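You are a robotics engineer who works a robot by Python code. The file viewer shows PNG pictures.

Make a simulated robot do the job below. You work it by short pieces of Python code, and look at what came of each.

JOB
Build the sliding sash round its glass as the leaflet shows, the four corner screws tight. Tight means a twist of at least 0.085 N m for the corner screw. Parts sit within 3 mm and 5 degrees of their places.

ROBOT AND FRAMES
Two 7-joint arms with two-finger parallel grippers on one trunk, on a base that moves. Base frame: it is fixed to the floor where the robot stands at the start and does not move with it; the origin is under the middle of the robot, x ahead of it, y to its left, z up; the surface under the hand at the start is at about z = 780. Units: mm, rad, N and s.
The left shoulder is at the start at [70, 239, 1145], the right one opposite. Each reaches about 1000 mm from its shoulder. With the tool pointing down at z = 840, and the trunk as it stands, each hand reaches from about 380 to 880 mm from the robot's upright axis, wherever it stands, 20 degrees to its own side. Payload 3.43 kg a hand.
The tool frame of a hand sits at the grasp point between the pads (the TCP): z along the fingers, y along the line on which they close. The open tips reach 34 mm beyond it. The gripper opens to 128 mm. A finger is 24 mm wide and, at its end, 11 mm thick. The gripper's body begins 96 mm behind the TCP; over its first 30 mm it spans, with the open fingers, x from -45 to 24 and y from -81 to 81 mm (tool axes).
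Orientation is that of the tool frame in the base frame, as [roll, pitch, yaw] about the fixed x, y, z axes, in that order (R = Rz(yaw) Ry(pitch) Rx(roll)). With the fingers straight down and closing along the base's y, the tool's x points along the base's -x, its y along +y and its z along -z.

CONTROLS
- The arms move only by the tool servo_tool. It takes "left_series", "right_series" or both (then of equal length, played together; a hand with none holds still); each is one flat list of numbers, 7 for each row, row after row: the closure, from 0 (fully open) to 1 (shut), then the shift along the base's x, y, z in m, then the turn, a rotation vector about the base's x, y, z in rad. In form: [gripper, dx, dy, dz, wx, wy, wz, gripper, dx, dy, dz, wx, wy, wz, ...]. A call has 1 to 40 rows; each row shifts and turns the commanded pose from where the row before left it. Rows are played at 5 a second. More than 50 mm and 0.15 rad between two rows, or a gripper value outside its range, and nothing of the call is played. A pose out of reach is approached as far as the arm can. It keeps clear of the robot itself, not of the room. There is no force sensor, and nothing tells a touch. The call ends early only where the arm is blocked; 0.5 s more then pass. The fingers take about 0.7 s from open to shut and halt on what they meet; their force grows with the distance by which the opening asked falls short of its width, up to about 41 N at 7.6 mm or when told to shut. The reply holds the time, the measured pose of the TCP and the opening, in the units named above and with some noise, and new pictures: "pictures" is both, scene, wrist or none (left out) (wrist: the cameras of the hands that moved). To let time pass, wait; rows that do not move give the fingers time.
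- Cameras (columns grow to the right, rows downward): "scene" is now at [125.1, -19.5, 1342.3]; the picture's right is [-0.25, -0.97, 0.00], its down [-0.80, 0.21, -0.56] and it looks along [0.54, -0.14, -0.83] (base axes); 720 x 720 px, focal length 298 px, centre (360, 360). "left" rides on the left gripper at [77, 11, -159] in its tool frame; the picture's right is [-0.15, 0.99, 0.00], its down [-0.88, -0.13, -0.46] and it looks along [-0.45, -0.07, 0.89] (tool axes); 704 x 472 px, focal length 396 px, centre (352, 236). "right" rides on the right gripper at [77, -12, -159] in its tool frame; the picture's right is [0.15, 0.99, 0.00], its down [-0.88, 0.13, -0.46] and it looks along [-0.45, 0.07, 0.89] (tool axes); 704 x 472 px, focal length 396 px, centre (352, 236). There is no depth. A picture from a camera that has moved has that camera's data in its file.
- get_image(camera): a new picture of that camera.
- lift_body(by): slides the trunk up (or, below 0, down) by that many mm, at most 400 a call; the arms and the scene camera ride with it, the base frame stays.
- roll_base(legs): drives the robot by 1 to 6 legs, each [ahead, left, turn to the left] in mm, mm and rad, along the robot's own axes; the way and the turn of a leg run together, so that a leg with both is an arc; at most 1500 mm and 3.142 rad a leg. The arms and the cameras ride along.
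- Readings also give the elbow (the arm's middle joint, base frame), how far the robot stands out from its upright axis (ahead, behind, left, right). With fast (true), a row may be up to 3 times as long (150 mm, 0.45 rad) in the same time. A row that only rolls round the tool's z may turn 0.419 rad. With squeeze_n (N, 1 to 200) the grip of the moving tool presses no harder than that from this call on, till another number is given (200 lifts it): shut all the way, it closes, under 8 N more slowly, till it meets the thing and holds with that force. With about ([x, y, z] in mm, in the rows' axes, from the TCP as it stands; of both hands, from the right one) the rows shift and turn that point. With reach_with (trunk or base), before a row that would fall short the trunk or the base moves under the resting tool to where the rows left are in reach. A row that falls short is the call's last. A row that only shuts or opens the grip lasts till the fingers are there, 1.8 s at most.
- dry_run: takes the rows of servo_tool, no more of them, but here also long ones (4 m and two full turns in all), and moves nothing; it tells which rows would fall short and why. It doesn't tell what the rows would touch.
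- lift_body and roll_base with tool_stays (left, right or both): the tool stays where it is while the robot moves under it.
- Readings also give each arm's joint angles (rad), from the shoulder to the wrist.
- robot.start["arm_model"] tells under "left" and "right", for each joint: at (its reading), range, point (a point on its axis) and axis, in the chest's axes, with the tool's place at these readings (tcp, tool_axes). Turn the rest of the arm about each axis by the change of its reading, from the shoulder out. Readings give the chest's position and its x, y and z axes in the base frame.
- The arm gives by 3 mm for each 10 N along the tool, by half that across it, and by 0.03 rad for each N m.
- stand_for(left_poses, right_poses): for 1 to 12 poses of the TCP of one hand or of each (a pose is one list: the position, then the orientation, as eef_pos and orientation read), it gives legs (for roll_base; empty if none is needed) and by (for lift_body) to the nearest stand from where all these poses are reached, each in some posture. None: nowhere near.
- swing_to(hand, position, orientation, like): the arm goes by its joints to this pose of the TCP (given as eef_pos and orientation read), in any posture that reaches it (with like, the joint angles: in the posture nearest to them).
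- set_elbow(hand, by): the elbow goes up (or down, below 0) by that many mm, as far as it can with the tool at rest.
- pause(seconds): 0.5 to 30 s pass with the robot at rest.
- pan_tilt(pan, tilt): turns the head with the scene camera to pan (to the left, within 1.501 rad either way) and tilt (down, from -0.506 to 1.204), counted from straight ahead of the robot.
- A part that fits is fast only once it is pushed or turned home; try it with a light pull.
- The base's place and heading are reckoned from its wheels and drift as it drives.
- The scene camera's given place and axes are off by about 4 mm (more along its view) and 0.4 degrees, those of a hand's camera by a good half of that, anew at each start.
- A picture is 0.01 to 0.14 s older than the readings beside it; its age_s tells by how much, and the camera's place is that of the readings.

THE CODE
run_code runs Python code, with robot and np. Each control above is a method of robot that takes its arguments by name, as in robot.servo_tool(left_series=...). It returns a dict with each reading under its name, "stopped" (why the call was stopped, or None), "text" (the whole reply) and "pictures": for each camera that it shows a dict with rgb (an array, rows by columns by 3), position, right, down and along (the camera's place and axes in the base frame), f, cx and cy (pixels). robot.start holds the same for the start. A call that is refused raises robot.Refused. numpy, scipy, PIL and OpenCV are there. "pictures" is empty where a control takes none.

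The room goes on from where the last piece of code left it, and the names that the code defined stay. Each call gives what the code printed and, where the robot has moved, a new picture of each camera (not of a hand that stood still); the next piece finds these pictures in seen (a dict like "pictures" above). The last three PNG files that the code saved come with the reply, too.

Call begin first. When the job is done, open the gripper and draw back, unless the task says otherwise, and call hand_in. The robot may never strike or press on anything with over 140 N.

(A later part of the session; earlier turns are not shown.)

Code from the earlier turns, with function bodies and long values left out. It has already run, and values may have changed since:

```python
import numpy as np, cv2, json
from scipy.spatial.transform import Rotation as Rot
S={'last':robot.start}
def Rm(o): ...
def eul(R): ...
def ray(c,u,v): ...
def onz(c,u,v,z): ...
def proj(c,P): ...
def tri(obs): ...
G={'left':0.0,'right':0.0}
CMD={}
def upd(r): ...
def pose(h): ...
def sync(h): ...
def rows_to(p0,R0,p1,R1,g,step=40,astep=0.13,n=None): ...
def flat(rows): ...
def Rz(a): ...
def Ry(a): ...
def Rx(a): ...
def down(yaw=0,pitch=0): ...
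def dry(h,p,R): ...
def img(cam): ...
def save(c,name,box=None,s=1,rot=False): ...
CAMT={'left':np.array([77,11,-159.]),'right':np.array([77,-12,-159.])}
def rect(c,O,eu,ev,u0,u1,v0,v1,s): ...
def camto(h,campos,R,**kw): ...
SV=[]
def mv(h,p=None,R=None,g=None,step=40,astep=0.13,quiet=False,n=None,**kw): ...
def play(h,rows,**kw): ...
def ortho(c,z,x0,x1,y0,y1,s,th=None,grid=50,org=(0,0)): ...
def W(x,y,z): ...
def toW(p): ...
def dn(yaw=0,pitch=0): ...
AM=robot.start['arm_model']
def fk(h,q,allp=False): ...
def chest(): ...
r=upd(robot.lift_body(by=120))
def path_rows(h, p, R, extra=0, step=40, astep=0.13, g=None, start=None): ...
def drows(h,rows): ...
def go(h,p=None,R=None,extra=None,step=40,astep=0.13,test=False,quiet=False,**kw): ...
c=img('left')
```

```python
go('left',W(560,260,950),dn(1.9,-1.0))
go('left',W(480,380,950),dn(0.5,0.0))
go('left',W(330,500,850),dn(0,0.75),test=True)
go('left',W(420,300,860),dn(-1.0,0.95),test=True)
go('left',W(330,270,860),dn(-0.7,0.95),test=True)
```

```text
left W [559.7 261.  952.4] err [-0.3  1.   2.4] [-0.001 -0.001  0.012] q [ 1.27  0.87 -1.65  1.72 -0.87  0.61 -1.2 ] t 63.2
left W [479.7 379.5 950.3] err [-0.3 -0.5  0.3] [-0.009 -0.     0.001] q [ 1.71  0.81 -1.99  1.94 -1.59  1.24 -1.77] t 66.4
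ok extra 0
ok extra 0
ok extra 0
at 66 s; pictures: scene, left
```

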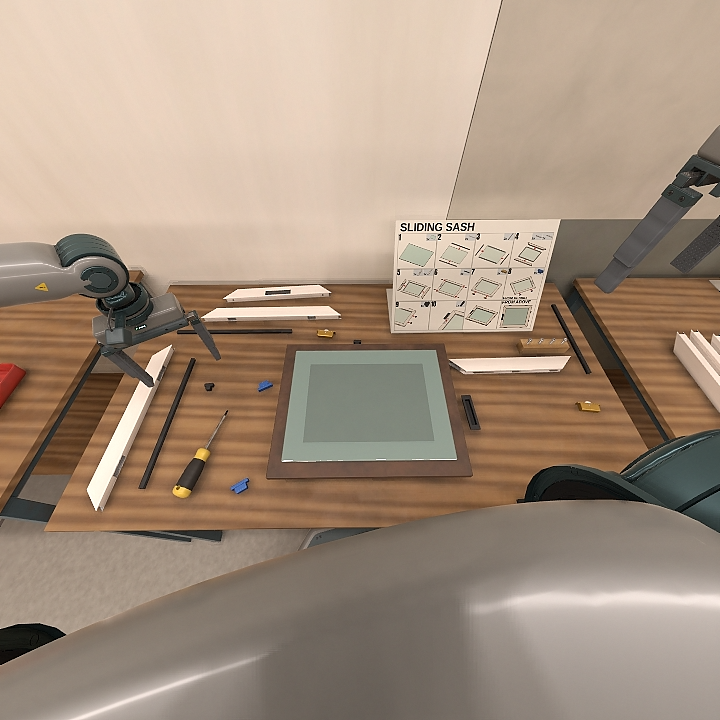

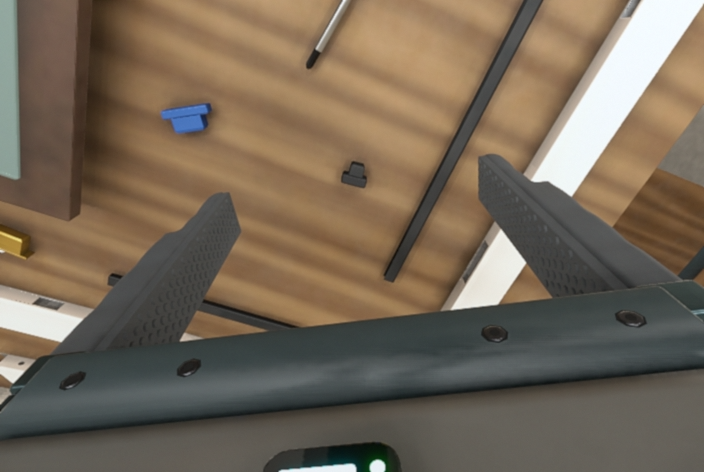

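```python
go('left',W(335,500,900),dn(0,1.15))
go('left',W(335,500,848),dn(0,1.15))
c=img('left');SV.append(c);save(c,'a.png',box=(100,0,600,200),s=3,rot=True);print(toW(c['position']))
```

```text
left W [334.8 501.6 900.5] err [-0.2  1.6  0.5] [-0.003  0.004 -0.006] q [-0.72  0.92  0.19  2.29 -2.88  0.37 -2.55] t 71.5
left W [335.9 499.8 848.8] err [ 0.9 -0.2  0.8] [-0.005  0.    -0.004] q [-0.66  0.84  0.1   2.17 -2.86  0.29 -2.67] t 72.5
[159.657 512.575 844.3  ]
at 72 s; pictures: scene, left, a.png
```

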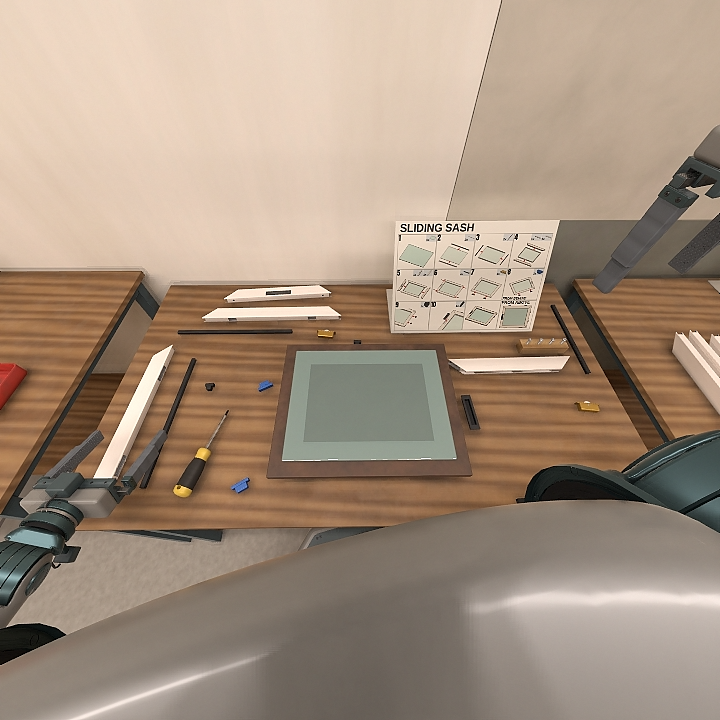

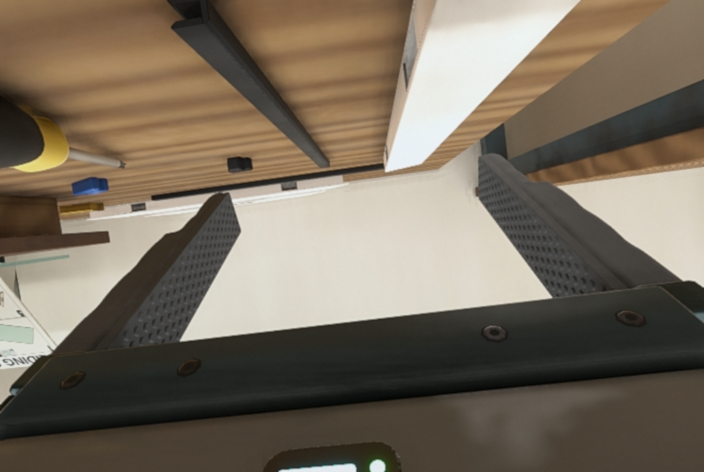

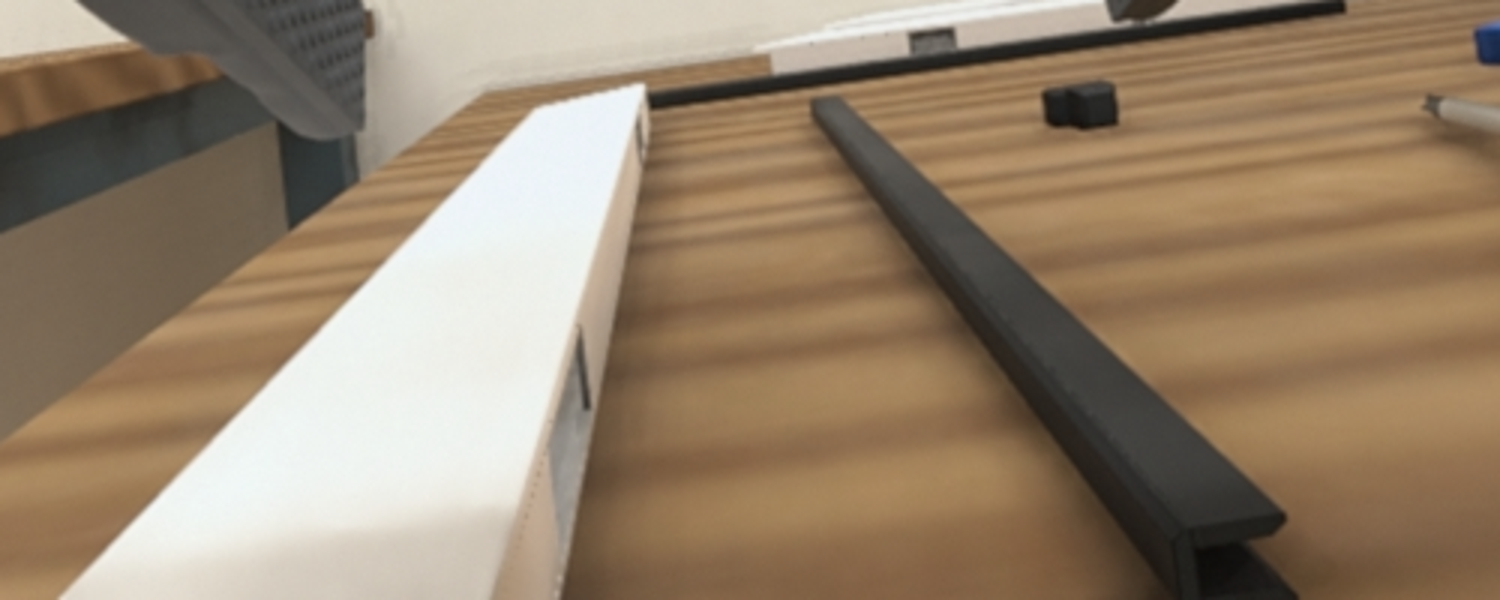

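```python
go('left',W(290,505,835),dn(0,1.1))
c=img('left');SV.append(c);cA=c;save(c,'a.png',box=(150,0,550,160),s=3.5,rot=True);print(toW(c['position']))
go('left',W(290,480,860),dn(0,1.1))
go('left',W(290,300,860),dn(-0.45,1.15))
c=img('left');SV.append(c);cB=c;save(c,'b.png',s=2,rot=True);print(toW(c['position']))
```

```text
left W [289.7 505.9 835.9] err [-0.3  0.9  0.9] [-0.005  0.001 -0.001] q [-0.81  0.85  0.17  2.18 -2.86  0.24 -2.67] t 73.4
[114.262 516.57  841.7  ]
left W [290.8 479.4 861.8] err [ 0.8 -0.6  1.8] [-0.005  0.001 -0.001] q [-0.82  0.82  0.19  2.29 -2.87  0.34 -2.67] t 74.3
left W [288.4 299.6 860.1] err [-1.6 -0.4  0.1] [-0.005  0.003 -0.003] q [-0.63  0.93 -0.26  2.39 -2.88  0.27 -2.87] t 75.8
[135.421 386.747 855.8  ]
at 76 s; pictures: scene, left, a.png, b.png
```

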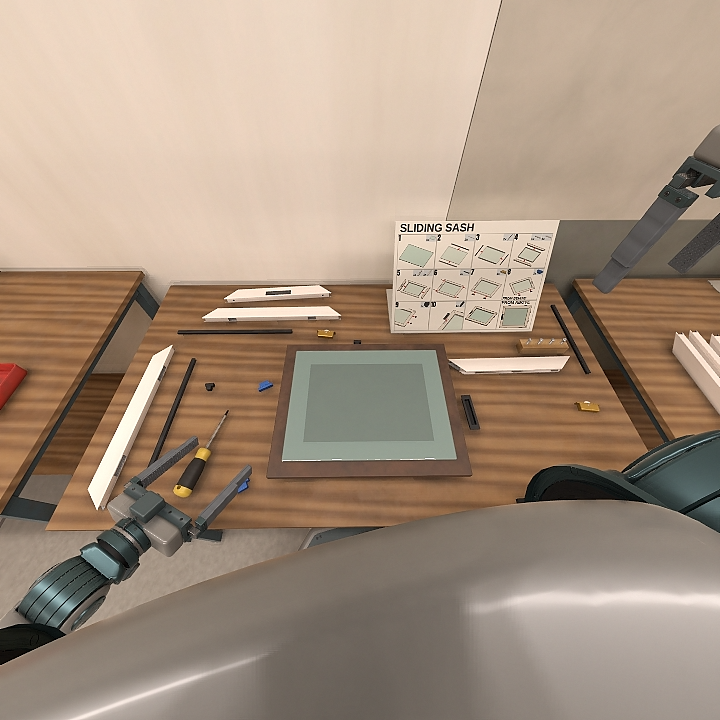

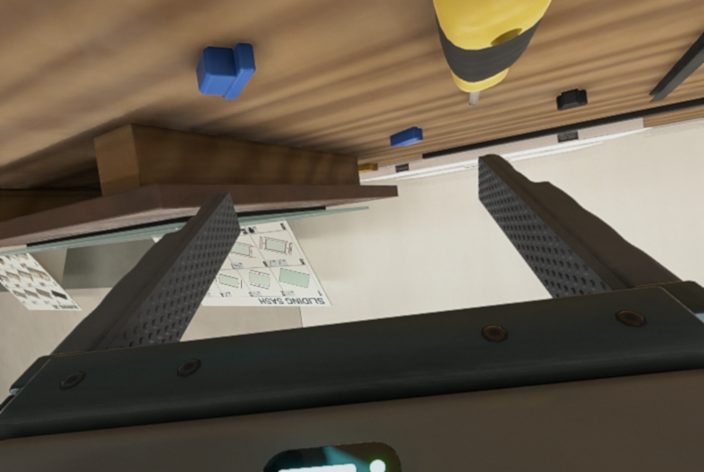

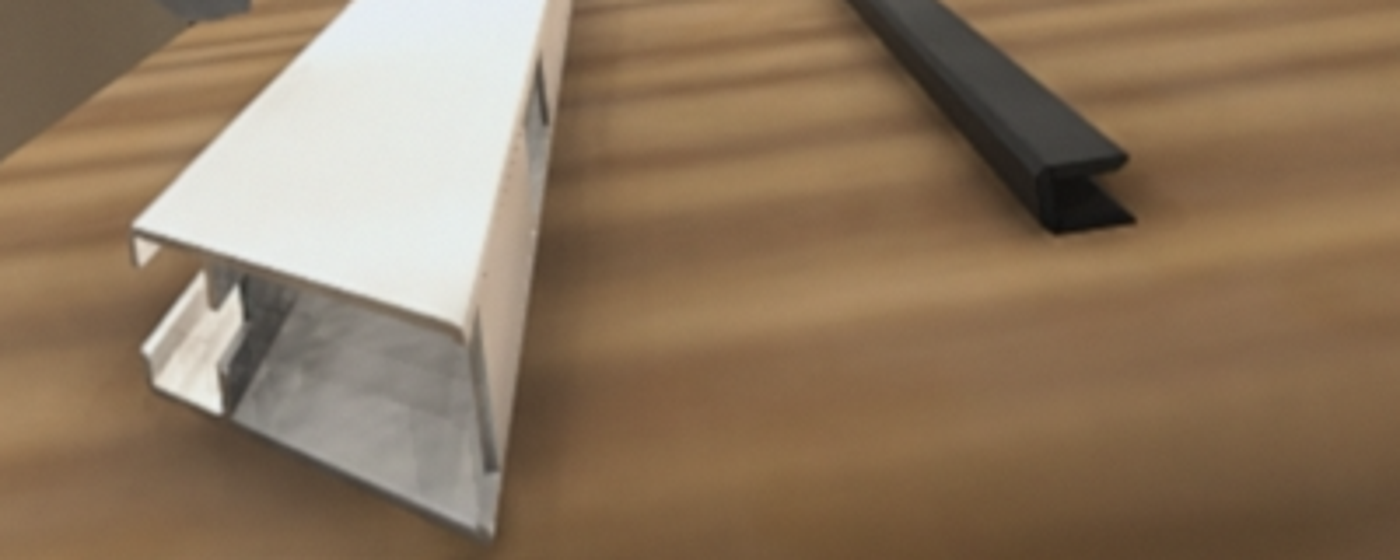

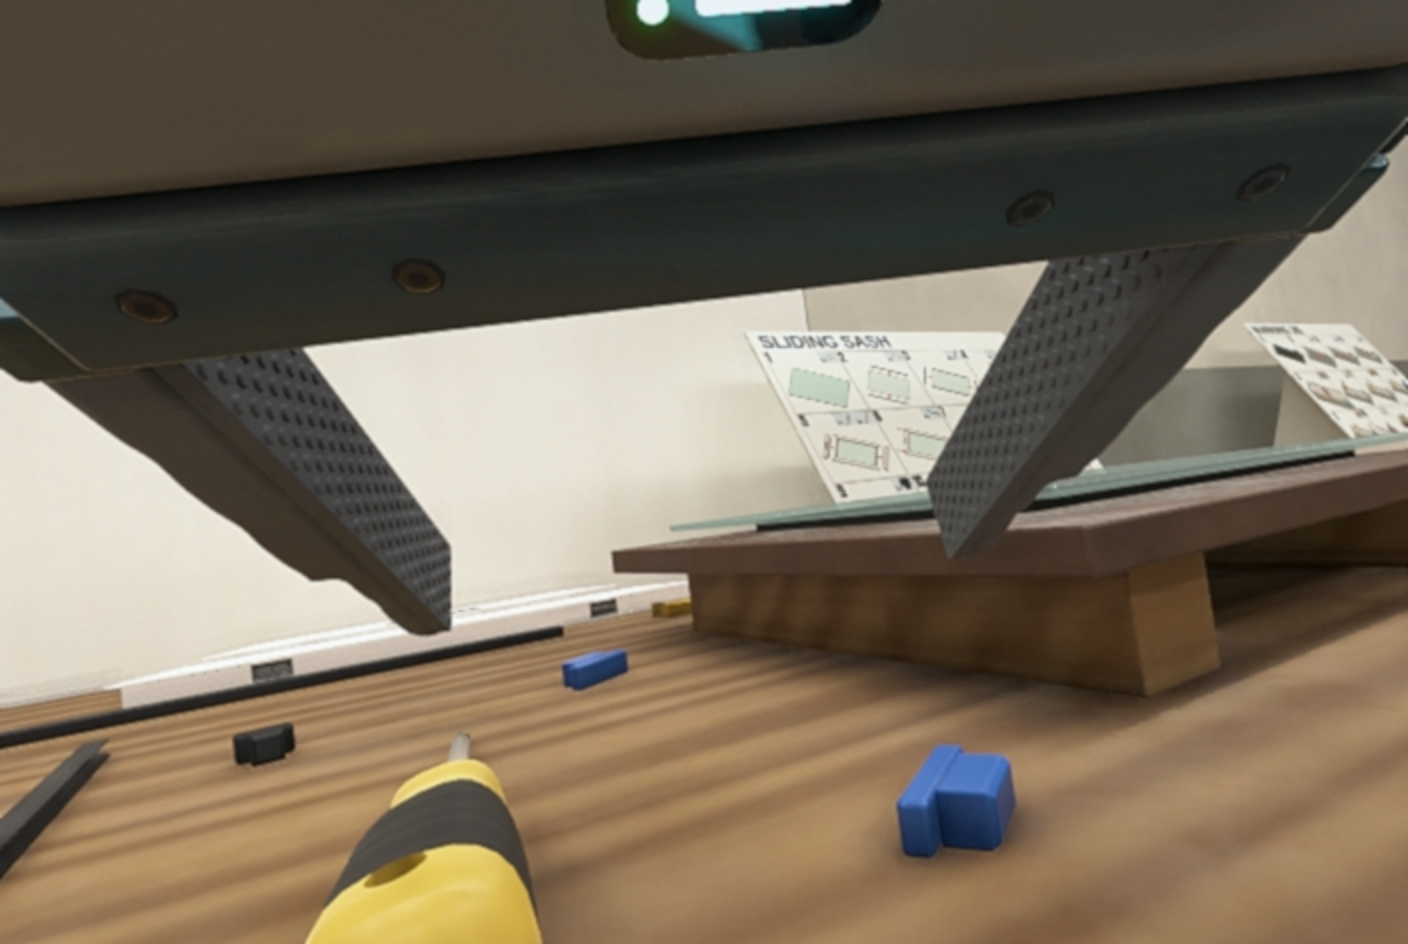

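```python
def onplane(c,u,v,P0,n):
    d=ray(c,u,v);p=np.array(c['position']);return p+d*((np.array(P0)-p)@n)/(d@n)
def unz(u,v,box,s): return box[2]-u/s, box[3]-v/s
b=(150,0,550,160)
p=onz(cA,*unz(1055,235,b,3.5),780);print('gasket bottom back',toW(p), toW(onz(cA,*unz(1137,223,b,3.5),780)))
for u,v in [(1040,168),(1127,153),(1127,162),(1115,172),(1057,180),(1060,222),(1120,212)]:
    print(u,v,toW(onplane(cA,*unz(u,v,b,3.5),p,W(1,0,0))).round(1))
p1=onz(cA,*unz(492,543,b,3.5),780);p2=onz(cA,*unz(152,390,b,3.5),780);print(toW(p1),toW(p2))
n=np.cross(p2-p1,[0,0,1]);n/=np.linalg.norm(n)
for u,v in [(465,328),(133,230),(135,265),(142,352),(222,415),(220,368),(205,305)]:
    print(u,v,toW(onplane(cA,*unz(u,v,b,3.5),p1,n)).round(1))
go('left',W(300,330,960),dn(-0.3,1.0))
go('left',W(430,330,1000),dn(0.3,0.0))
go('right',W(520,-300,1050),dn(0.3,0.0))
r=upd(robot.roll_base(legs=[[-70,-17,0],[0,0,-0.243]]));sync('left');sync('right');print(r['text'])
```

```text
gasket bottom back [267.764 472.074 780.   ] [267.53  462.582 780.   ]
1040 168 [267.8 472.8 787.7]
1127 153 [267.8 462.6 787.9]
1127 162 [267.8 462.8 786.9]
1115 172 [267.8 464.3 786. ]
1057 180 [267.8 471.  786.1]
1060 222 [267.8 471.3 781.4]
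1120 212 [267.8 464.3 781.4]
[224.985 532.552 780.   ] [264.234 571.269 780.   ]
465 328 [224.9 532.5 797.2]
133 230 [264.  571.  797.1]
135 265 [264.4 571.4 793.3]
142 352 [265.1 572.1 783.8]
222 415 [254.  561.2 780.7]
220 368 [253.5 560.6 785.5]
205 305 [254.5 561.6 791.5]
extra 0 left hand would fall short: row 2, 3 (row 2: joint 4, 5 at its end (1 is at the shoulder); short by 31.0 mm and 0.07 rad; the last pose is in reach with the trunk moved by 100.0 mm; with reach_with the robot looks for a place from which the rows are in reach)
extra 1 left hand would fall short: row 1, 2, 3, 4, 5, 6, 7, 8, 9, 10, 11, 12, 13, 14, 15, 16, 17, 18, 19, 20, 21, 22, 23, 24 (row 1: joint 5, 7 at its end (1 is at the shoulder); short by 2.0 mm and 0.122 rad; the last pose is in reach with the trunk moved by 100.0 mm; with reach_with the robot looks for a place from which the rows are in reach)
Traceback (most recent call last):
  File "code20", line 13, in <module>
    go('left',W(300,330,960),dn(-0.3,1.0))
    ~~^^^^^^^^^^^^^^^^^^^^^^^^^^^^^^^^^^^^
  File "code15", line 34, in go
    raise RuntimeError('not in reach')
RuntimeError: not in reach
at 76 s; pictures: scene
```

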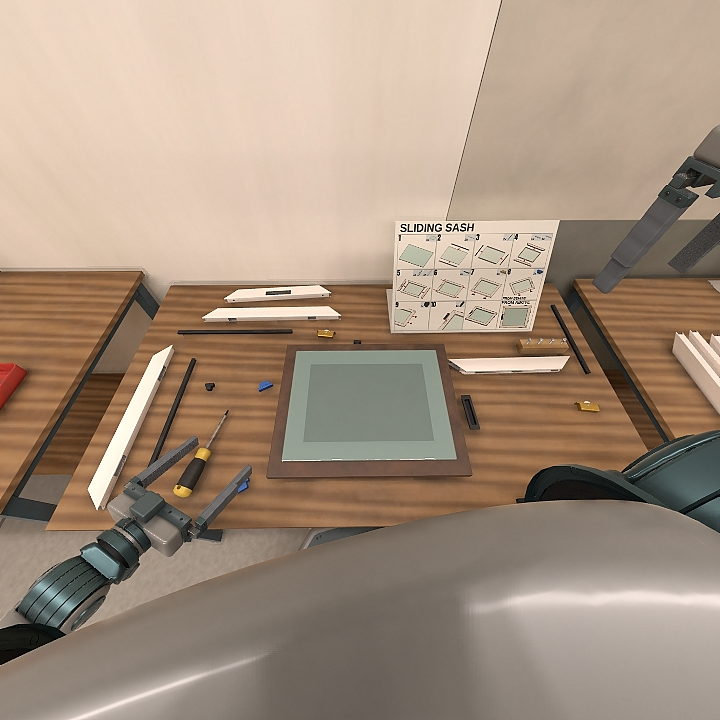

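```python
r=upd(robot.lift_body(by=120));sync('left');sync('right')
def swing(h,p,R,like=None):
    kw={} if like is None else {'like':[float(x) for x in like]}
    r=upd(robot.swing_to(hand=h,position=[float(x) for x in p],orientation=[float(x) for x in eul(R)],**kw))
    CMD[h]=(np.array(p,float),R.copy());pm,Rr=pose(h)
    print(h,'W',toW(pm).round(1),'err',toW(pm-p).round(1),Rot.from_matrix(Rr@R.T).as_rotvec().round(3),'q',np.round(r[h+'_joint angles'],2),'t',r['t'])
    return r
swing('left',W(450,380,1100),dn(0.5,0),like=[1.71,0.81,-1.99,1.94,-1.59,1.24,-1.77])
go('right',W(560,-250,1150),dn(0.3,0.0))
r=upd(robot.roll_base(legs=[[-70,17,0],[0,0,-0.243]]));sync('left');sync('right');print(r['text'])
r=upd(robot.lift_body(by=-130));sync('left');sync('right')
r=upd(robot.pan_tilt(pan=0,tilt=0.97))
```

```text
left W [ 449.9  379.8 1100. ] err [-0.1 -0.2  0. ] [-0.005  0.004 -0.001] q [ 1.71  0.88 -1.89  2.06 -1.59  1.34 -1.73] t 84.8
right W [ 559.2 -248.4 1150.6] err [-0.8  1.6  0.6] [-0.004  0.005 -0.002] q [ 2.05  1.15 -2.14  2.14 -1.48  1.37 -2.26] t 86.8
t: 89.4
left_eef_pos: [506.1, 142.8, 1099.2]
left_orientation: [3.141, 0.001, -3.129]
left_opening: 128.0
left_joint angles: [1.719, 0.881, -1.885, 2.065, -1.585, 1.353, -1.717]
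left_elbow: [415.8, 460.4, 1411.9]
right_eef_pos: [309.5, -464.6, 1150.1]
right_orientation: [-3.139, -0.002, 2.955]
right_opening: 128.0
right_joint angles: [2.049, 1.154, -2.138, 2.145, -1.48, 1.367, -2.267]
right_elbow: [27.9, -647.7, 1452.6]
trunk travel left (down, up): [-858.0, 82.0]
robot x, y, heading: [-70.4, 17.5, -0.242]
stands out: [579.0, 299.0, 627.0, 702.0]
chest position: [-64.1, 15.0, 1376.8]
chest axes: [[0.9709, -0.2397, -0.0039], [0.2397, 0.9709, 0.0002], [0.0037, -0.0011, 1.0]]
head pan, tilt: [-0.253, 0.97]
at 93 s; pictures: scene, right, left
```

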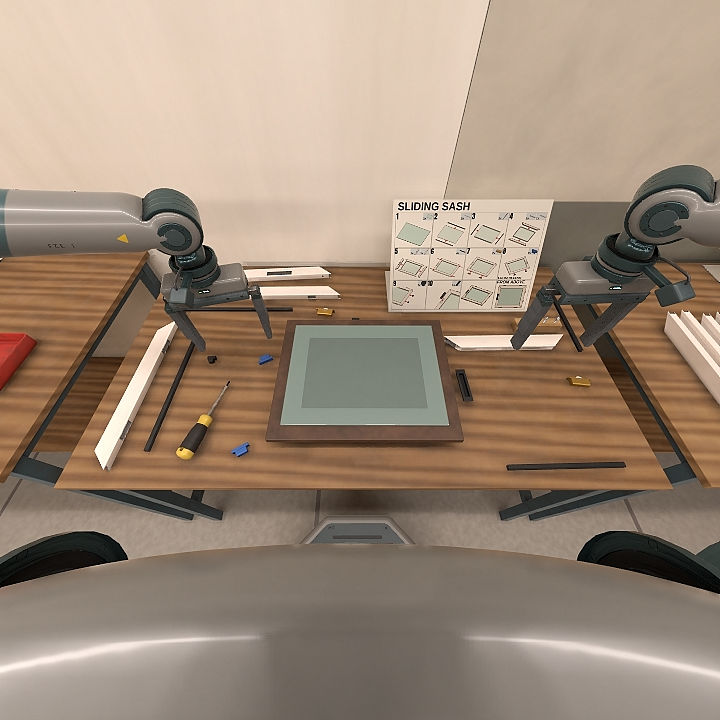

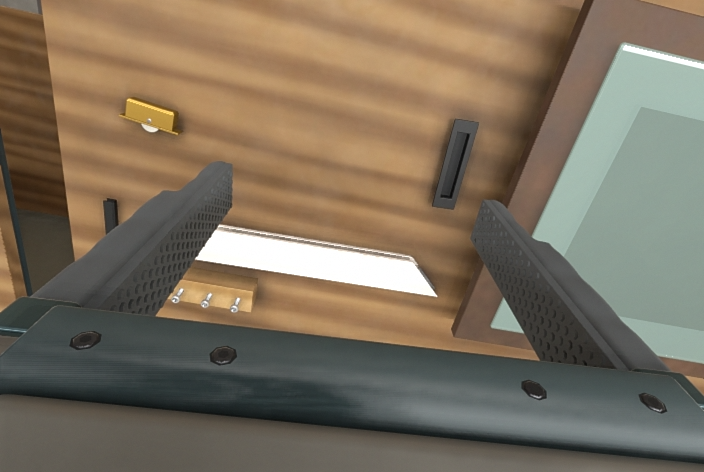

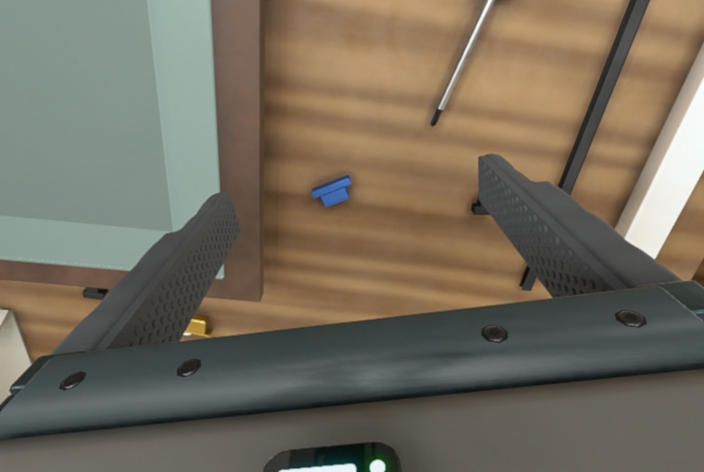

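```python
rs=[robot.get_image(camera='left') for i in range(8)]
print(rs[0].keys())
print(np.array([r['pictures']['left']['position'] for r in rs]))
print(np.array([r['pictures']['left']['along'] for r in rs])*1000)
if 'left_eef_pos' in rs[0]:
    print(np.array([r['left_eef_pos']+r['left_orientation'] for r in rs]))
print(rs[0]['t'],rs[-1]['t'])
import datetime;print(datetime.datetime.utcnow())
```

```text
dict_keys(['stopped', 'text', 'taken', 'pictures'])
[[ 429.7  152.  1129.7]
 [ 429.7  152.  1129.7]
 [ 429.7  152.  1129.7]
 [ 429.7  152.  1129.7]
 [ 429.7  152.  1129.7]
 [ 429.7  152.  1129.7]
 [ 429.7  152.  1129.7]
 [ 429.7  152.  1129.7]]
[[ 451.9  -58.4 -890.2]
 [ 451.9  -58.4 -890.2]
 [ 451.9  -58.4 -890.2]
 [ 451.9  -58.4 -890.2]
 [ 451.9  -58.4 -890.2]
 [ 451.9  -58.4 -890.2]
 [ 451.9  -58.4 -890.2]
 [ 451.9  -58.4 -890.2]]
Traceback (most recent call last):
  File "code22", line 8, in <module>
    print(rs[0]['t'],rs[-1]['t'])
          ~~~~~^^^^^
KeyError: 't'
at 93 s; pictures: none, as the robot has not moved
```

```python
A=[]
for i in range(8):
    r=upd(robot.pause(seconds=0.5));c=img('left')
    A.append(list(r['left_eef_pos'])+list(r['left_orientation'])+list(c['position'])+list(1000*c['along']))
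print(np.array(A))
def shot(h,wait=0.5):
    if wait: upd(robot.pause(seconds=wait))
    c=dict(img(h));c['hand']=h;c['tcp']=pose(h);c['open']=S['last'][h+'_opening'];return c
```

```text
[[ 504.8    143.1    969.6      3.141    0.001   -3.129  429.7    152.1   1129.6    451.9    -58.4   -890.2  ]
 [ 504.8    143.1    969.6      3.141    0.001   -3.129  429.7    152.1   1129.6    451.9    -58.4   -890.2  ]
 [ 504.8    143.1    969.6      3.141    0.001   -3.129  429.7    152.1   1129.6    451.9    -58.4   -890.2  ]
 [ 504.8    143.1    969.6      3.141    0.001   -3.129  429.7    152.1   1129.6    451.9    -58.4   -890.2  ]
 [ 504.8    143.1    969.6      3.141    0.001   -3.129  429.7    152.1   1129.6    451.9    -58.4   -890.2  ]
 [ 504.8    143.1    969.5      3.141    0.001   -3.129  429.7    152.1   1129.5    451.9    -58.4   -890.2  ]
 [ 504.8    143.1    969.5      3.141    0.001   -3.129  429.7    152.1   1129.5    451.9    -58.4   -890.2  ]
 [ 504.8    143.1    969.5      3.141    0.001   -3.129  429.7    152.1   1129.5    451.9    -58.4   -890.2  ]]
at 97 s; pictures: scene
```

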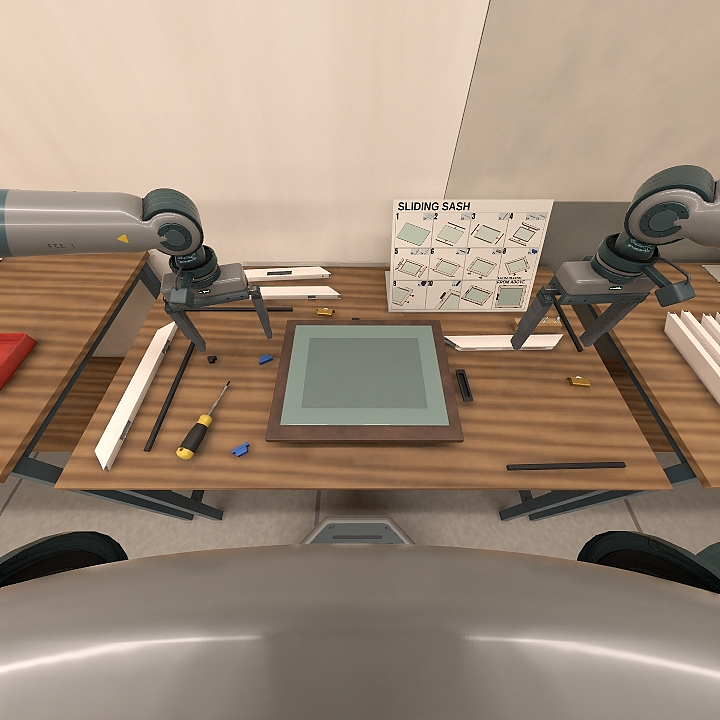

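```python
CV={'left':[],'right':[]}
def lookat(h,target,yaw,pitch,dist,v=110):
    R=dn(yaw,pitch)
    sgn=1 if h=='left' else -1
    al=np.array([-0.45,-0.07*sgn,0.89]);dw=np.array([-0.88,-0.13*sgn,-0.46])
    d=al+dw*(v-236)/396;d/=np.linalg.norm(d)
    cam=np.array(target)-dist*(R@d)
    return cam-R@CAMT[h],R
for (x,y,yaw,pitch,dist) in [(540,120,0,0,330),(320,120,0,-0.2,300),(430,-10,0.0,0.1,430),(560,100,1.5,0,300),(320,100,1.6,-0.3,300),(430,0,1.6,0,420),(330,120,3.1,0,300),(540,110,3.0,-0.4,300),(430,100,4.2,0,330),(450,100,2.4,-0.7,330)]:
    p,R=lookat('left',W(x,y,845),yaw,pitch,dist)
    if p[2]<920: p[2]=920
    try:
        go('left',p,R);CV['left'].append(shot('left'))
    except RuntimeError as e: print(e)
def montage(ims,name,cols=3,s=0.66):
    ims=[cv2.resize(i['rgb'] if isinstance(i,dict) else i,None,fx=s,fy=s,interpolation=cv2.INTER_AREA if s<1 else cv2.INTER_CUBIC) for i in ims]
    while len(ims)%cols: ims.append(np.zeros_like(ims[0]))
    save(np.vstack([np.hstack(ims[i:i+cols]) for i in range(0,len(ims),cols)]),name)
montage(CV['left'],'a.png')
```

```text
left W [ 562.1  118.4 1010. ] err [-1.5  0.4 -1.5] [0.005 0.003 0.   ] q [ 1.71  0.48 -1.78  1.64 -1.46  1.42 -2.  ] t 98.4
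left W [373.1 116.9 973.3] err [-2.  -0.3 -0.3] [ 0.002 -0.     0.   ] q [ 1.68  0.57 -1.82  2.13 -1.4   1.37 -1.64] t 100.5
left W [ 411.2  -10.1 1107.9] err [ 0.3 -0.8 -1.7] [0.005 0.002 0.003] q [ 1.91  0.28 -1.67  2.02 -1.38  1.44 -1.42] t 102.5
left W [563.9 127.4 980.5] err [-0.9 -0.8 -1.4] [0.004 0.    0.005] q [ 1.73  0.48 -1.89  1.64 -1.45  1.32 -0.51] t 106.0
left W [320.1 168.1 967.7] err [-0.8  0.3  0.3] [-0.002 -0.001  0.003] q [ 1.69  0.94 -1.91  2.49 -1.74  1.07  0.02] t 108.5
left W [ 429.1    8.  1099.1] err [-0.2 -1.  -1.2] [ 0.004 -0.     0.003] q [ 1.93  0.32 -1.75  1.94 -1.28  1.39  0.03] t 111.2
left W [300.9 125.2 979.9] err [-0.8  1.2 -2. ] [0.002 0.001 0.002] q [ 1.88  0.52 -2.04  2.48 -1.65  1.18  1.88] t 114.6
left W [460.3 123.6 959.7] err [-1.4 -0.4 -0.3] [ 0.002  0.004 -0.004] q [ 1.82  0.56 -2.11  2.28 -2.11  1.15  1.73] t 117.4
left W [ 416.6   78.8 1010.1] err [-0.1 -1.6 -1.4] [0.    0.    0.003] q [ 1.83  0.47 -1.89  2.1  -1.47  1.28  2.64] t 120.4
extra 0 left hand would fall short: row 11, 12, 13, 14, 15 (row 11: joint 4 at its end (1 is at the shoulder); short by 8.0 mm and 0.105 rad; the last pose is in reach with the trunk moved by 100.0 mm; with reach_with the robot looks for a place from which the rows are in reach)
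extra -1 left hand would fall short: row 5, 6, 7, 8, 9, 10, 11, 12, 13, 14, 15, 16, 17, 18, 19, 20, 21, 22, 23, 24, 25, 26, 27, 29, 31 (row 5: joint 3, 7 at its end (1 is at the shoulder); short by 5.0 mm and 0.14 rad; the last pose is in reach with the trunk moved by 100.0 mm; with reach_with the robot looks for a place from which the rows are in reach)
not in reach
at 121 s; pictures: scene, left, a.png
```

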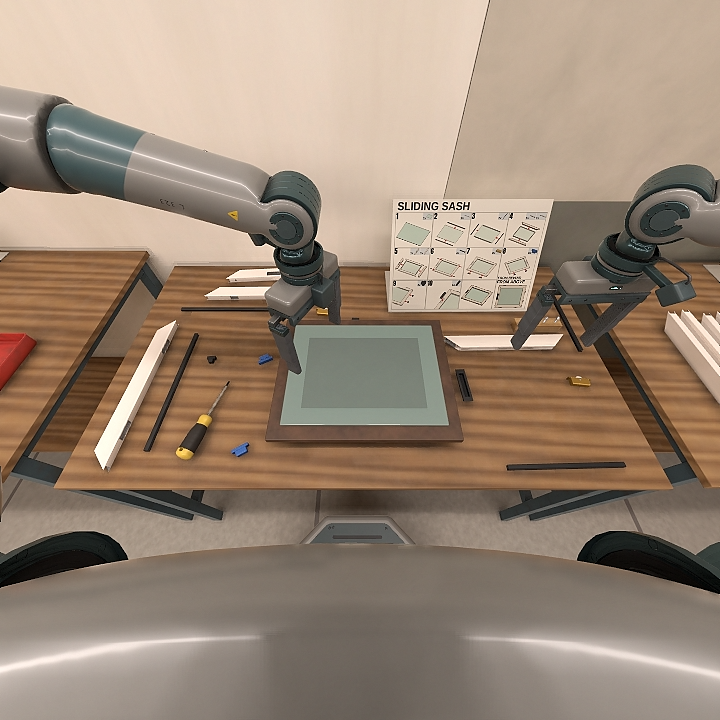

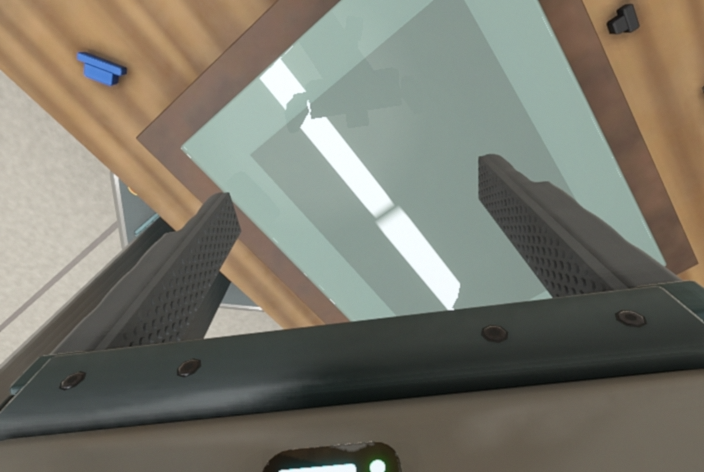

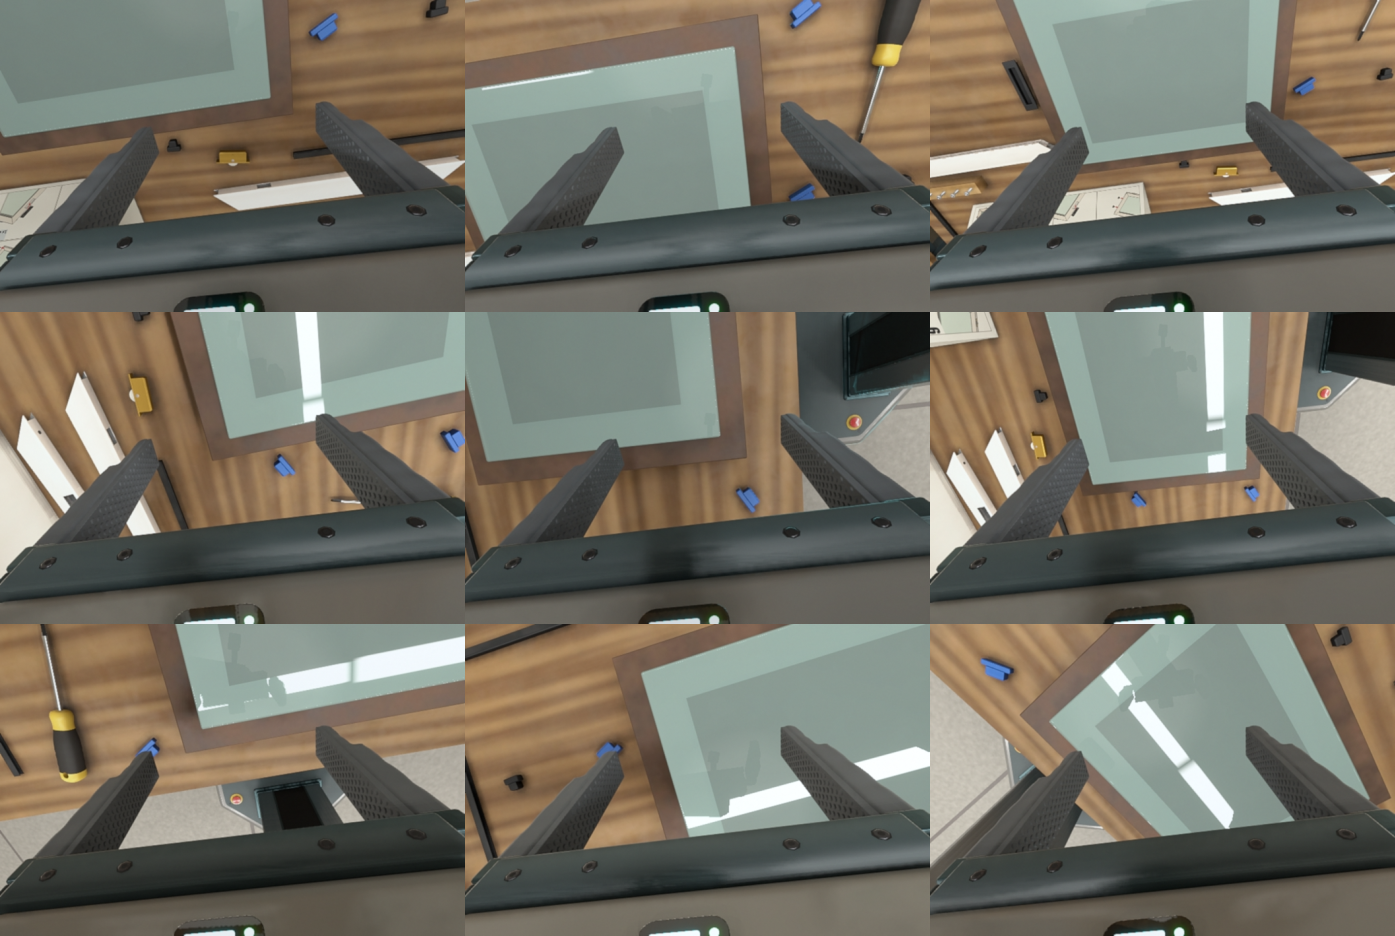

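```python
go('left',W(450,400,1000),dn(1.5,0))
for (x,y,yaw,pitch,dist) in [(540,-140,0.2,0,330),(320,-140,0,-0.2,300),(430,-10,0.0,0.1,430),(520,-120,1.5,0,300),(340,-120,1.6,-0.3,300),(430,0,1.6,0,420),(350,-140,3.1,0,300),(520,-110,3.0,-0.3,300),(430,-100,4.4,0,330),(450,-120,4.6,-0.5,330)]:
    p,R=lookat('right',W(x,y,845),yaw,pitch,dist)
    if p[2]<920: p[2]=920
    try:
        go('right',p,R);CV['right'].append(shot('right'))
    except RuntimeError as e: print(e)
montage(CV['right'],'a.png')
```

```text
left W [450.3 400.1 999.9] err [ 0.3  0.1 -0.1] [-0.002  0.003 -0.001] q [ 1.86  1.15 -1.97  1.99 -1.52  1.4  -0.84] t 126.3
right W [ 562.2 -130.1 1010.9] err [-0.3  2.2 -0.6] [ 0.003 -0.002  0.002] q [ 1.85  0.47 -1.99  1.66 -1.34  1.26 -2.24] t 129.1
right W [ 374.1 -135.9  972.6] err [-1.   0.3 -1. ] [ 0.    -0.005  0.001] q [ 1.86  0.56 -2.06  2.14 -1.33  1.18 -1.71] t 131.1
right W [ 409.9   -7.  1108.8] err [-1.   2.7 -0.8] [-0.002  0.003  0.   ] q [ 2.09  0.29 -1.87  2.05 -1.29  1.24 -1.48] t 133.8
extra 0 right hand would fall short: row 11, 12 (row 11: joint 7 at its end (1 is at the shoulder); short by 16.0 mm and 0.122 rad; another posture of the arm reaches the last pose; with reach_with the robot looks for a place from which the rows are in reach)
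right W [518.2 -89.1 979.7] err [-0.   2.2 -2.2] [ 0.002  0.002 -0.001] q [ 2.01  0.29 -2.31  1.78 -1.2   0.93  2.85] t 143.0
extra 0 right hand would fall short: row 4, 5 (row 4: joint 3, 7 at its end (1 is at the shoulder); short by 20.0 mm and 0.035 rad; another posture of the arm reaches the last pose; with reach_with the robot looks for a place from which the rows are in reach)
extra 1 right hand would fall short: row 2, 3, 4, 5, 6, 7, 8, 9, 10, 11, 12, 13, 14, 15, 24 (row 2: joint 3, 7 at its end (1 is at the shoulder); short by 7.0 mm and 0.192 rad; another posture of the arm reaches the last pose; with reach_with the robot looks for a place from which the rows are in reach)
not in reach
right W [ 429.7   11.1 1099.9] err [ 0.6  2.1 -0.4] [-0.004  0.004 -0.003] q [ 2.22  0.16 -2.11  1.9  -1.02  1.05  2.96] t 145.0
right W [ 321. -140.  980.] err [-0.4  2.7 -1.9] [0.001 0.003 0.001] q [ 2.02  0.51 -2.21  2.44 -1.62  1.02  1.86] t 148.5
right W [ 451.2 -100.   964.4] err [-1.3  4.3 -3. ] [-0.003  0.006 -0.001] q [ 1.96  0.38 -2.21  2.21 -1.88  1.08  2.02] t 150.8
right W [ 424.  -119.9 1009. ] err [-1.6  3.5 -2.5] [-0.004 -0.001 -0.004] q [ 2.    0.5  -2.13  2.12 -1.4   1.1   0.23] t 154.2
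right W [ 440.  -217.7  977.1] err [-1.7  2.5 -2.7] [-0.004  0.004  0.002] q [ 1.81  1.03 -2.09  2.12 -1.36  0.8  -0.54] t 156.2
at 157 s; pictures: scene, right, left, a.png
```

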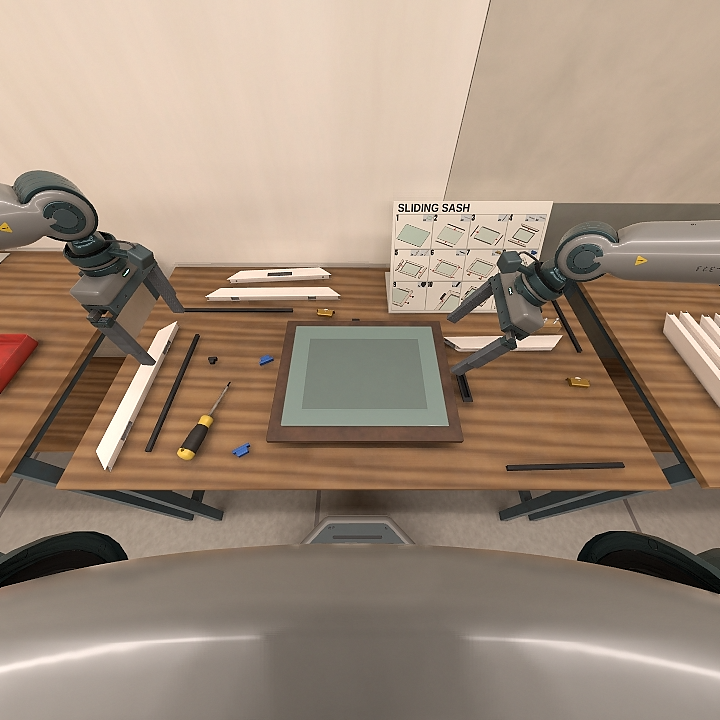

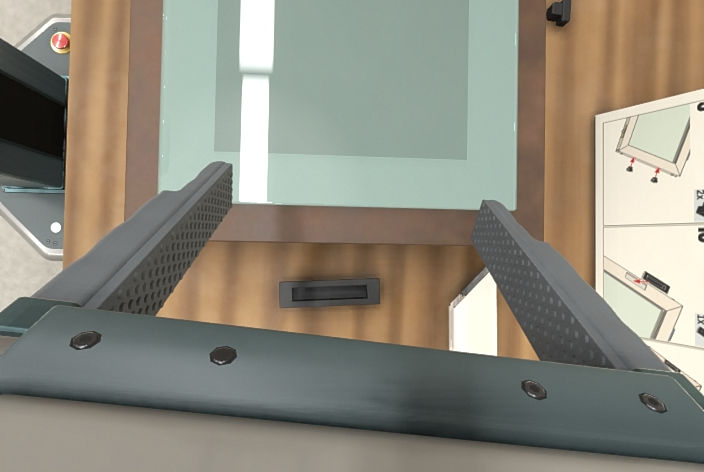

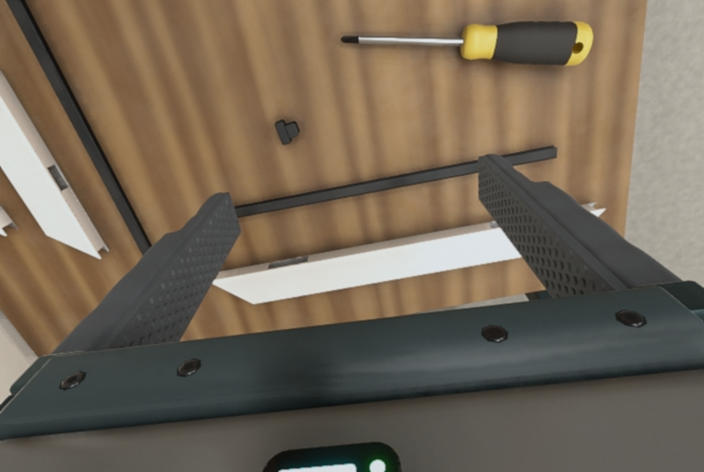

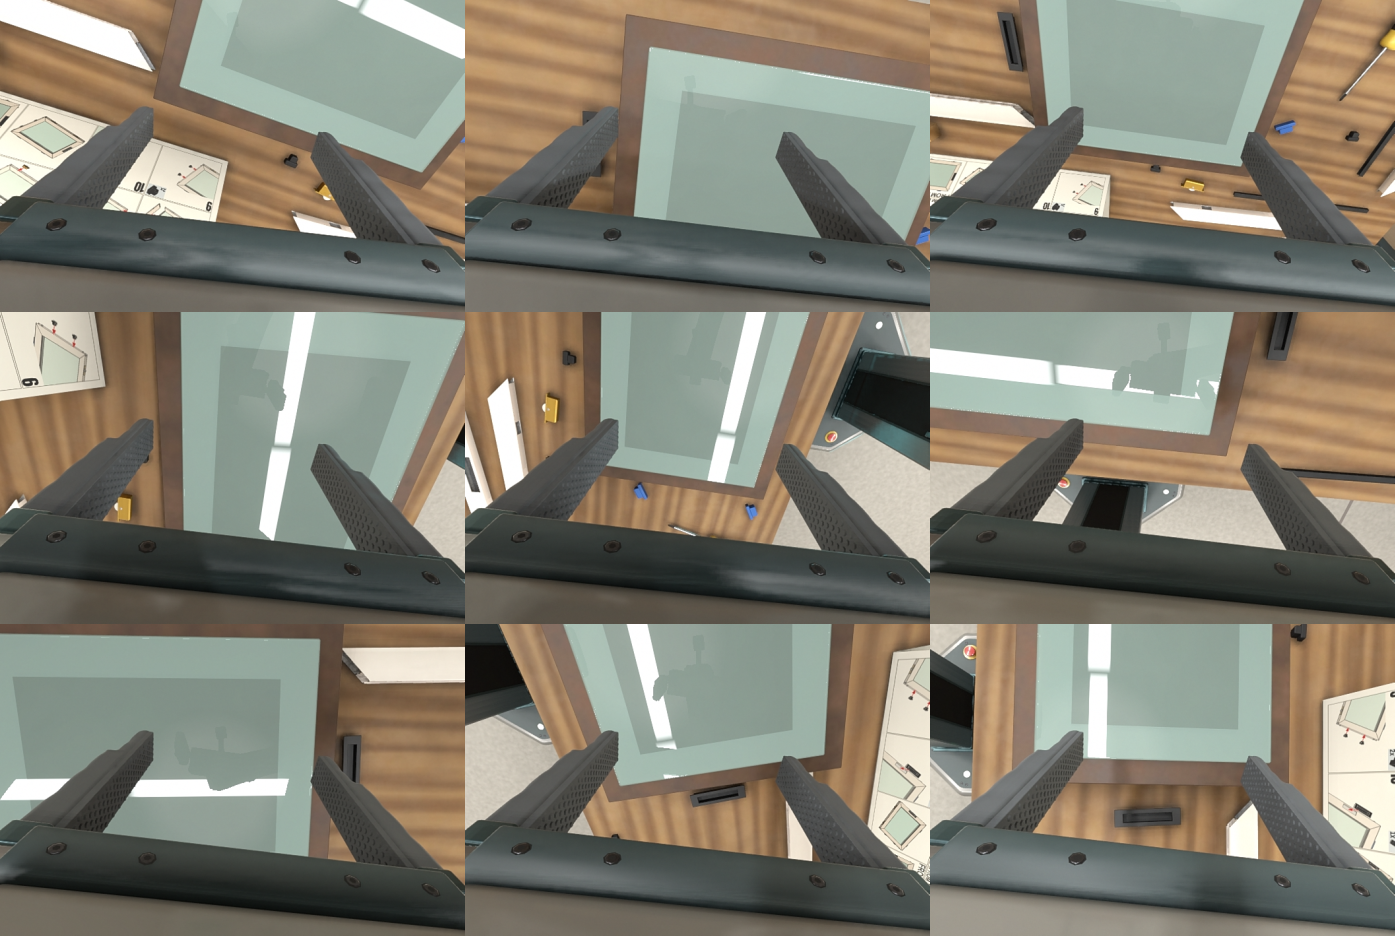

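```python
from scipy.optimize import least_squares
from scipy.ndimage import map_coordinates, gaussian_filter
def gmask(h):
    m=np.ones((472,704),np.uint8)
    if h=='left': P=[(0,385),(40,345),(160,228),(215,186),(235,186),(248,232),(185,330),(540,292),(472,195),(472,150),(500,148),(555,176),(680,275),(704,278),(704,472),(0,472)]
    else: P=[(0,292),(30,288),(155,184),(210,155),(238,158),(238,205),(165,312),(528,352),(466,240),(480,194),(503,195),(555,238),(675,365),(704,380),(704,472),(0,472)]
    cv2.fillPoly(m,[np.array(P,np.int32)],0);return cv2.erode(m,np.ones((5,5),np.uint8))
GM={h:gmask(h) for h in ('left','right')}
HE={'left':np.zeros(6),'right':np.zeros(6)}
def cal(c,he=None):
    if c.get('cal') or 'hand' not in c: return c
    he=HE[c['hand']] if he is None else he
    A=np.array([c['right'],c['down'],c['along']]).T
    U,_,Vt=np.linalg.svd(A);A=U@Vt
    d=dict(c);d['position']=np.array(c['position'])+A@he[:3];B=A@Rot.from_rotvec(he[3:6]).as_matrix()
    d['right'],d['down'],d['along']=B.T;d['cal']=True;return d
def edgepts(c,A,B,n=30,k=5,thr=6,mask=True,sign=0,trim=0.03):
    # pixel coords: centre of pixel i is i+0.5
    if 'sm' not in c: c['sm']=gaussian_filter(c['rgb'].astype(np.float32),(0.7,0.7,0))
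    ts=np.linspace(trim,1-trim,n);P=np.array(A)+ts[:,None]*(np.array(B)-A)
    z=(P-c['position'])@c['along'];q=proj(c,P);q2=proj(c,P+1e-3*(np.array(B)-A))
    out=[];H,Wd=c['rgb'].shape[:2];s=np.arange(-k-1,k+1.01,0.25)
    for i in range(n):
        if z[i]<30: continue
        t=q2[i]-q[i];t/=np.linalg.norm(t);nn=np.array([-t[1],t[0]])
        X=q[i]+s[:,None]*nn
        if X[:,0].min()<3 or X[:,1].min()<3 or X[:,0].max()>Wd-4 or X[:,1].max()>H-4: continue
        if mask is True and 'hand' in c and not GM[c['hand']][X[:,1].astype(int),X[:,0].astype(int)].all(): continue
        pr=0
        for o in (-1.5,0,1.5):
            Y=X+o*t-0.5
            pr=pr+np.stack([map_coordinates(c['sm'][...,j],[Y[:,1],Y[:,0]],order=1) for j in range(3)],-1)/3
        g=(pr[4:]-pr[:-4]);gm=np.linalg.norm(g,axis=1) if sign==0 else np.maximum(0,sign*g.sum(1)/1.73);ss=s[2:-2]
        j=gm.argmax()
        if gm[j]<thr or j<2 or j>len(gm)-3: continue
        lo,hi=max(0,j-5),min(len(gm),j+6);w=np.maximum(gm[lo:hi]-0.5*gm[j],0)
        out.append(q[i]+nn*(w@ss[lo:hi])/w.sum())
    return np.array(out).reshape(-1,2)
def lineres(c,A,B,pts):
    n=np.cross(np.array(A)-c['position'],np.array(B)-c['position'])
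    a,b,d=n@c['right'],n@c['down'],n@c['along']
    return (a*(pts[:,0]-c['cx'])+b*(pts[:,1]-c['cy'])+d*c['f'])/np.hypot(a,b)
def rectedges(x,y,yaw,z,hx,hy,t,c):
    Rr=Rz(yaw);C=[W(*(np.array([x,y,z])+Rr@[sx*hx,sy*hy,0])) for sx,sy in [(-1,-1),(1,-1),(1,1),(-1,1)]]
    E=[]
    for i in range(4):
        A,B=C[i].copy(),C[(i+1)%4].copy();out=np.cross(B-A,[0,0,1])
        facing=(np.array(c['position'])-A)@out>0
        if facing: A[2]-=t;B[2]-=t
        E.append((A,B,facing))
    return E
def model(m,c):
    gx,gy,gyaw,gz,ghx,ghy,gt,bx,by,byaw,bz,bhx,bhy,px,py,phx,phy=m
    E=rectedges(gx,gy,gyaw,gz,ghx,ghy,gt,c)
    E+=[e if not e[2] else None for e in rectedges(px,py,byaw,gz-gt,phx,phy,0,c)]
    E+=[e if not e[2] else None for e in rectedges(bx,by,byaw,bz,bhx,bhy,0,c)]
    return E
c=CV['left'][2]
for u,v in [(207,245),(521,213),(242,218),(486,196)]: print(toW(onz(c,u,v,845)))
c=CV['left'][1];print([toW(onz(c,u,v,z)) for u,v,z in [(408,71,845),(443,23,835),(358,138,843)]])
c=CV['right'][1];print([toW(onz(c,u,v,z)) for u,v,z in [(280,71,845),(243,23,835),(331,138,843)]])
c=CV['right'][0];print([toW(onz(c,u,v,z)) for u,v,z in [(272,133,845),(233,146,835),(333,98,843),(645,262,845),(637,287,835)]])
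```

```text
[ 568.622 -212.405  845.   ]
[582.773 176.772 845.   ]
[ 537.603 -157.858  845.   ]
[552.852 133.663 845.   ]
[array([298.605, 162.629, 845.   ]), array([269.848, 191.507, 835.   ]), array([339.038, 121.263, 843.   ])]
[array([ 300.124, -193.125,  845.   ]), array([ 271.723, -223.281,  835.   ]), array([ 340.357, -151.752,  843.   ])]
[array([ 578.816, -192.766,  845.   ]), array([ 603.6  , -222.396,  835.   ]), array([ 536.329, -154.609,  843.   ]), array([576.533, 175.522, 845.   ]), array([606.628, 197.642, 835.   ])]
at 157 s; pictures: none, as the robot has not moved
```

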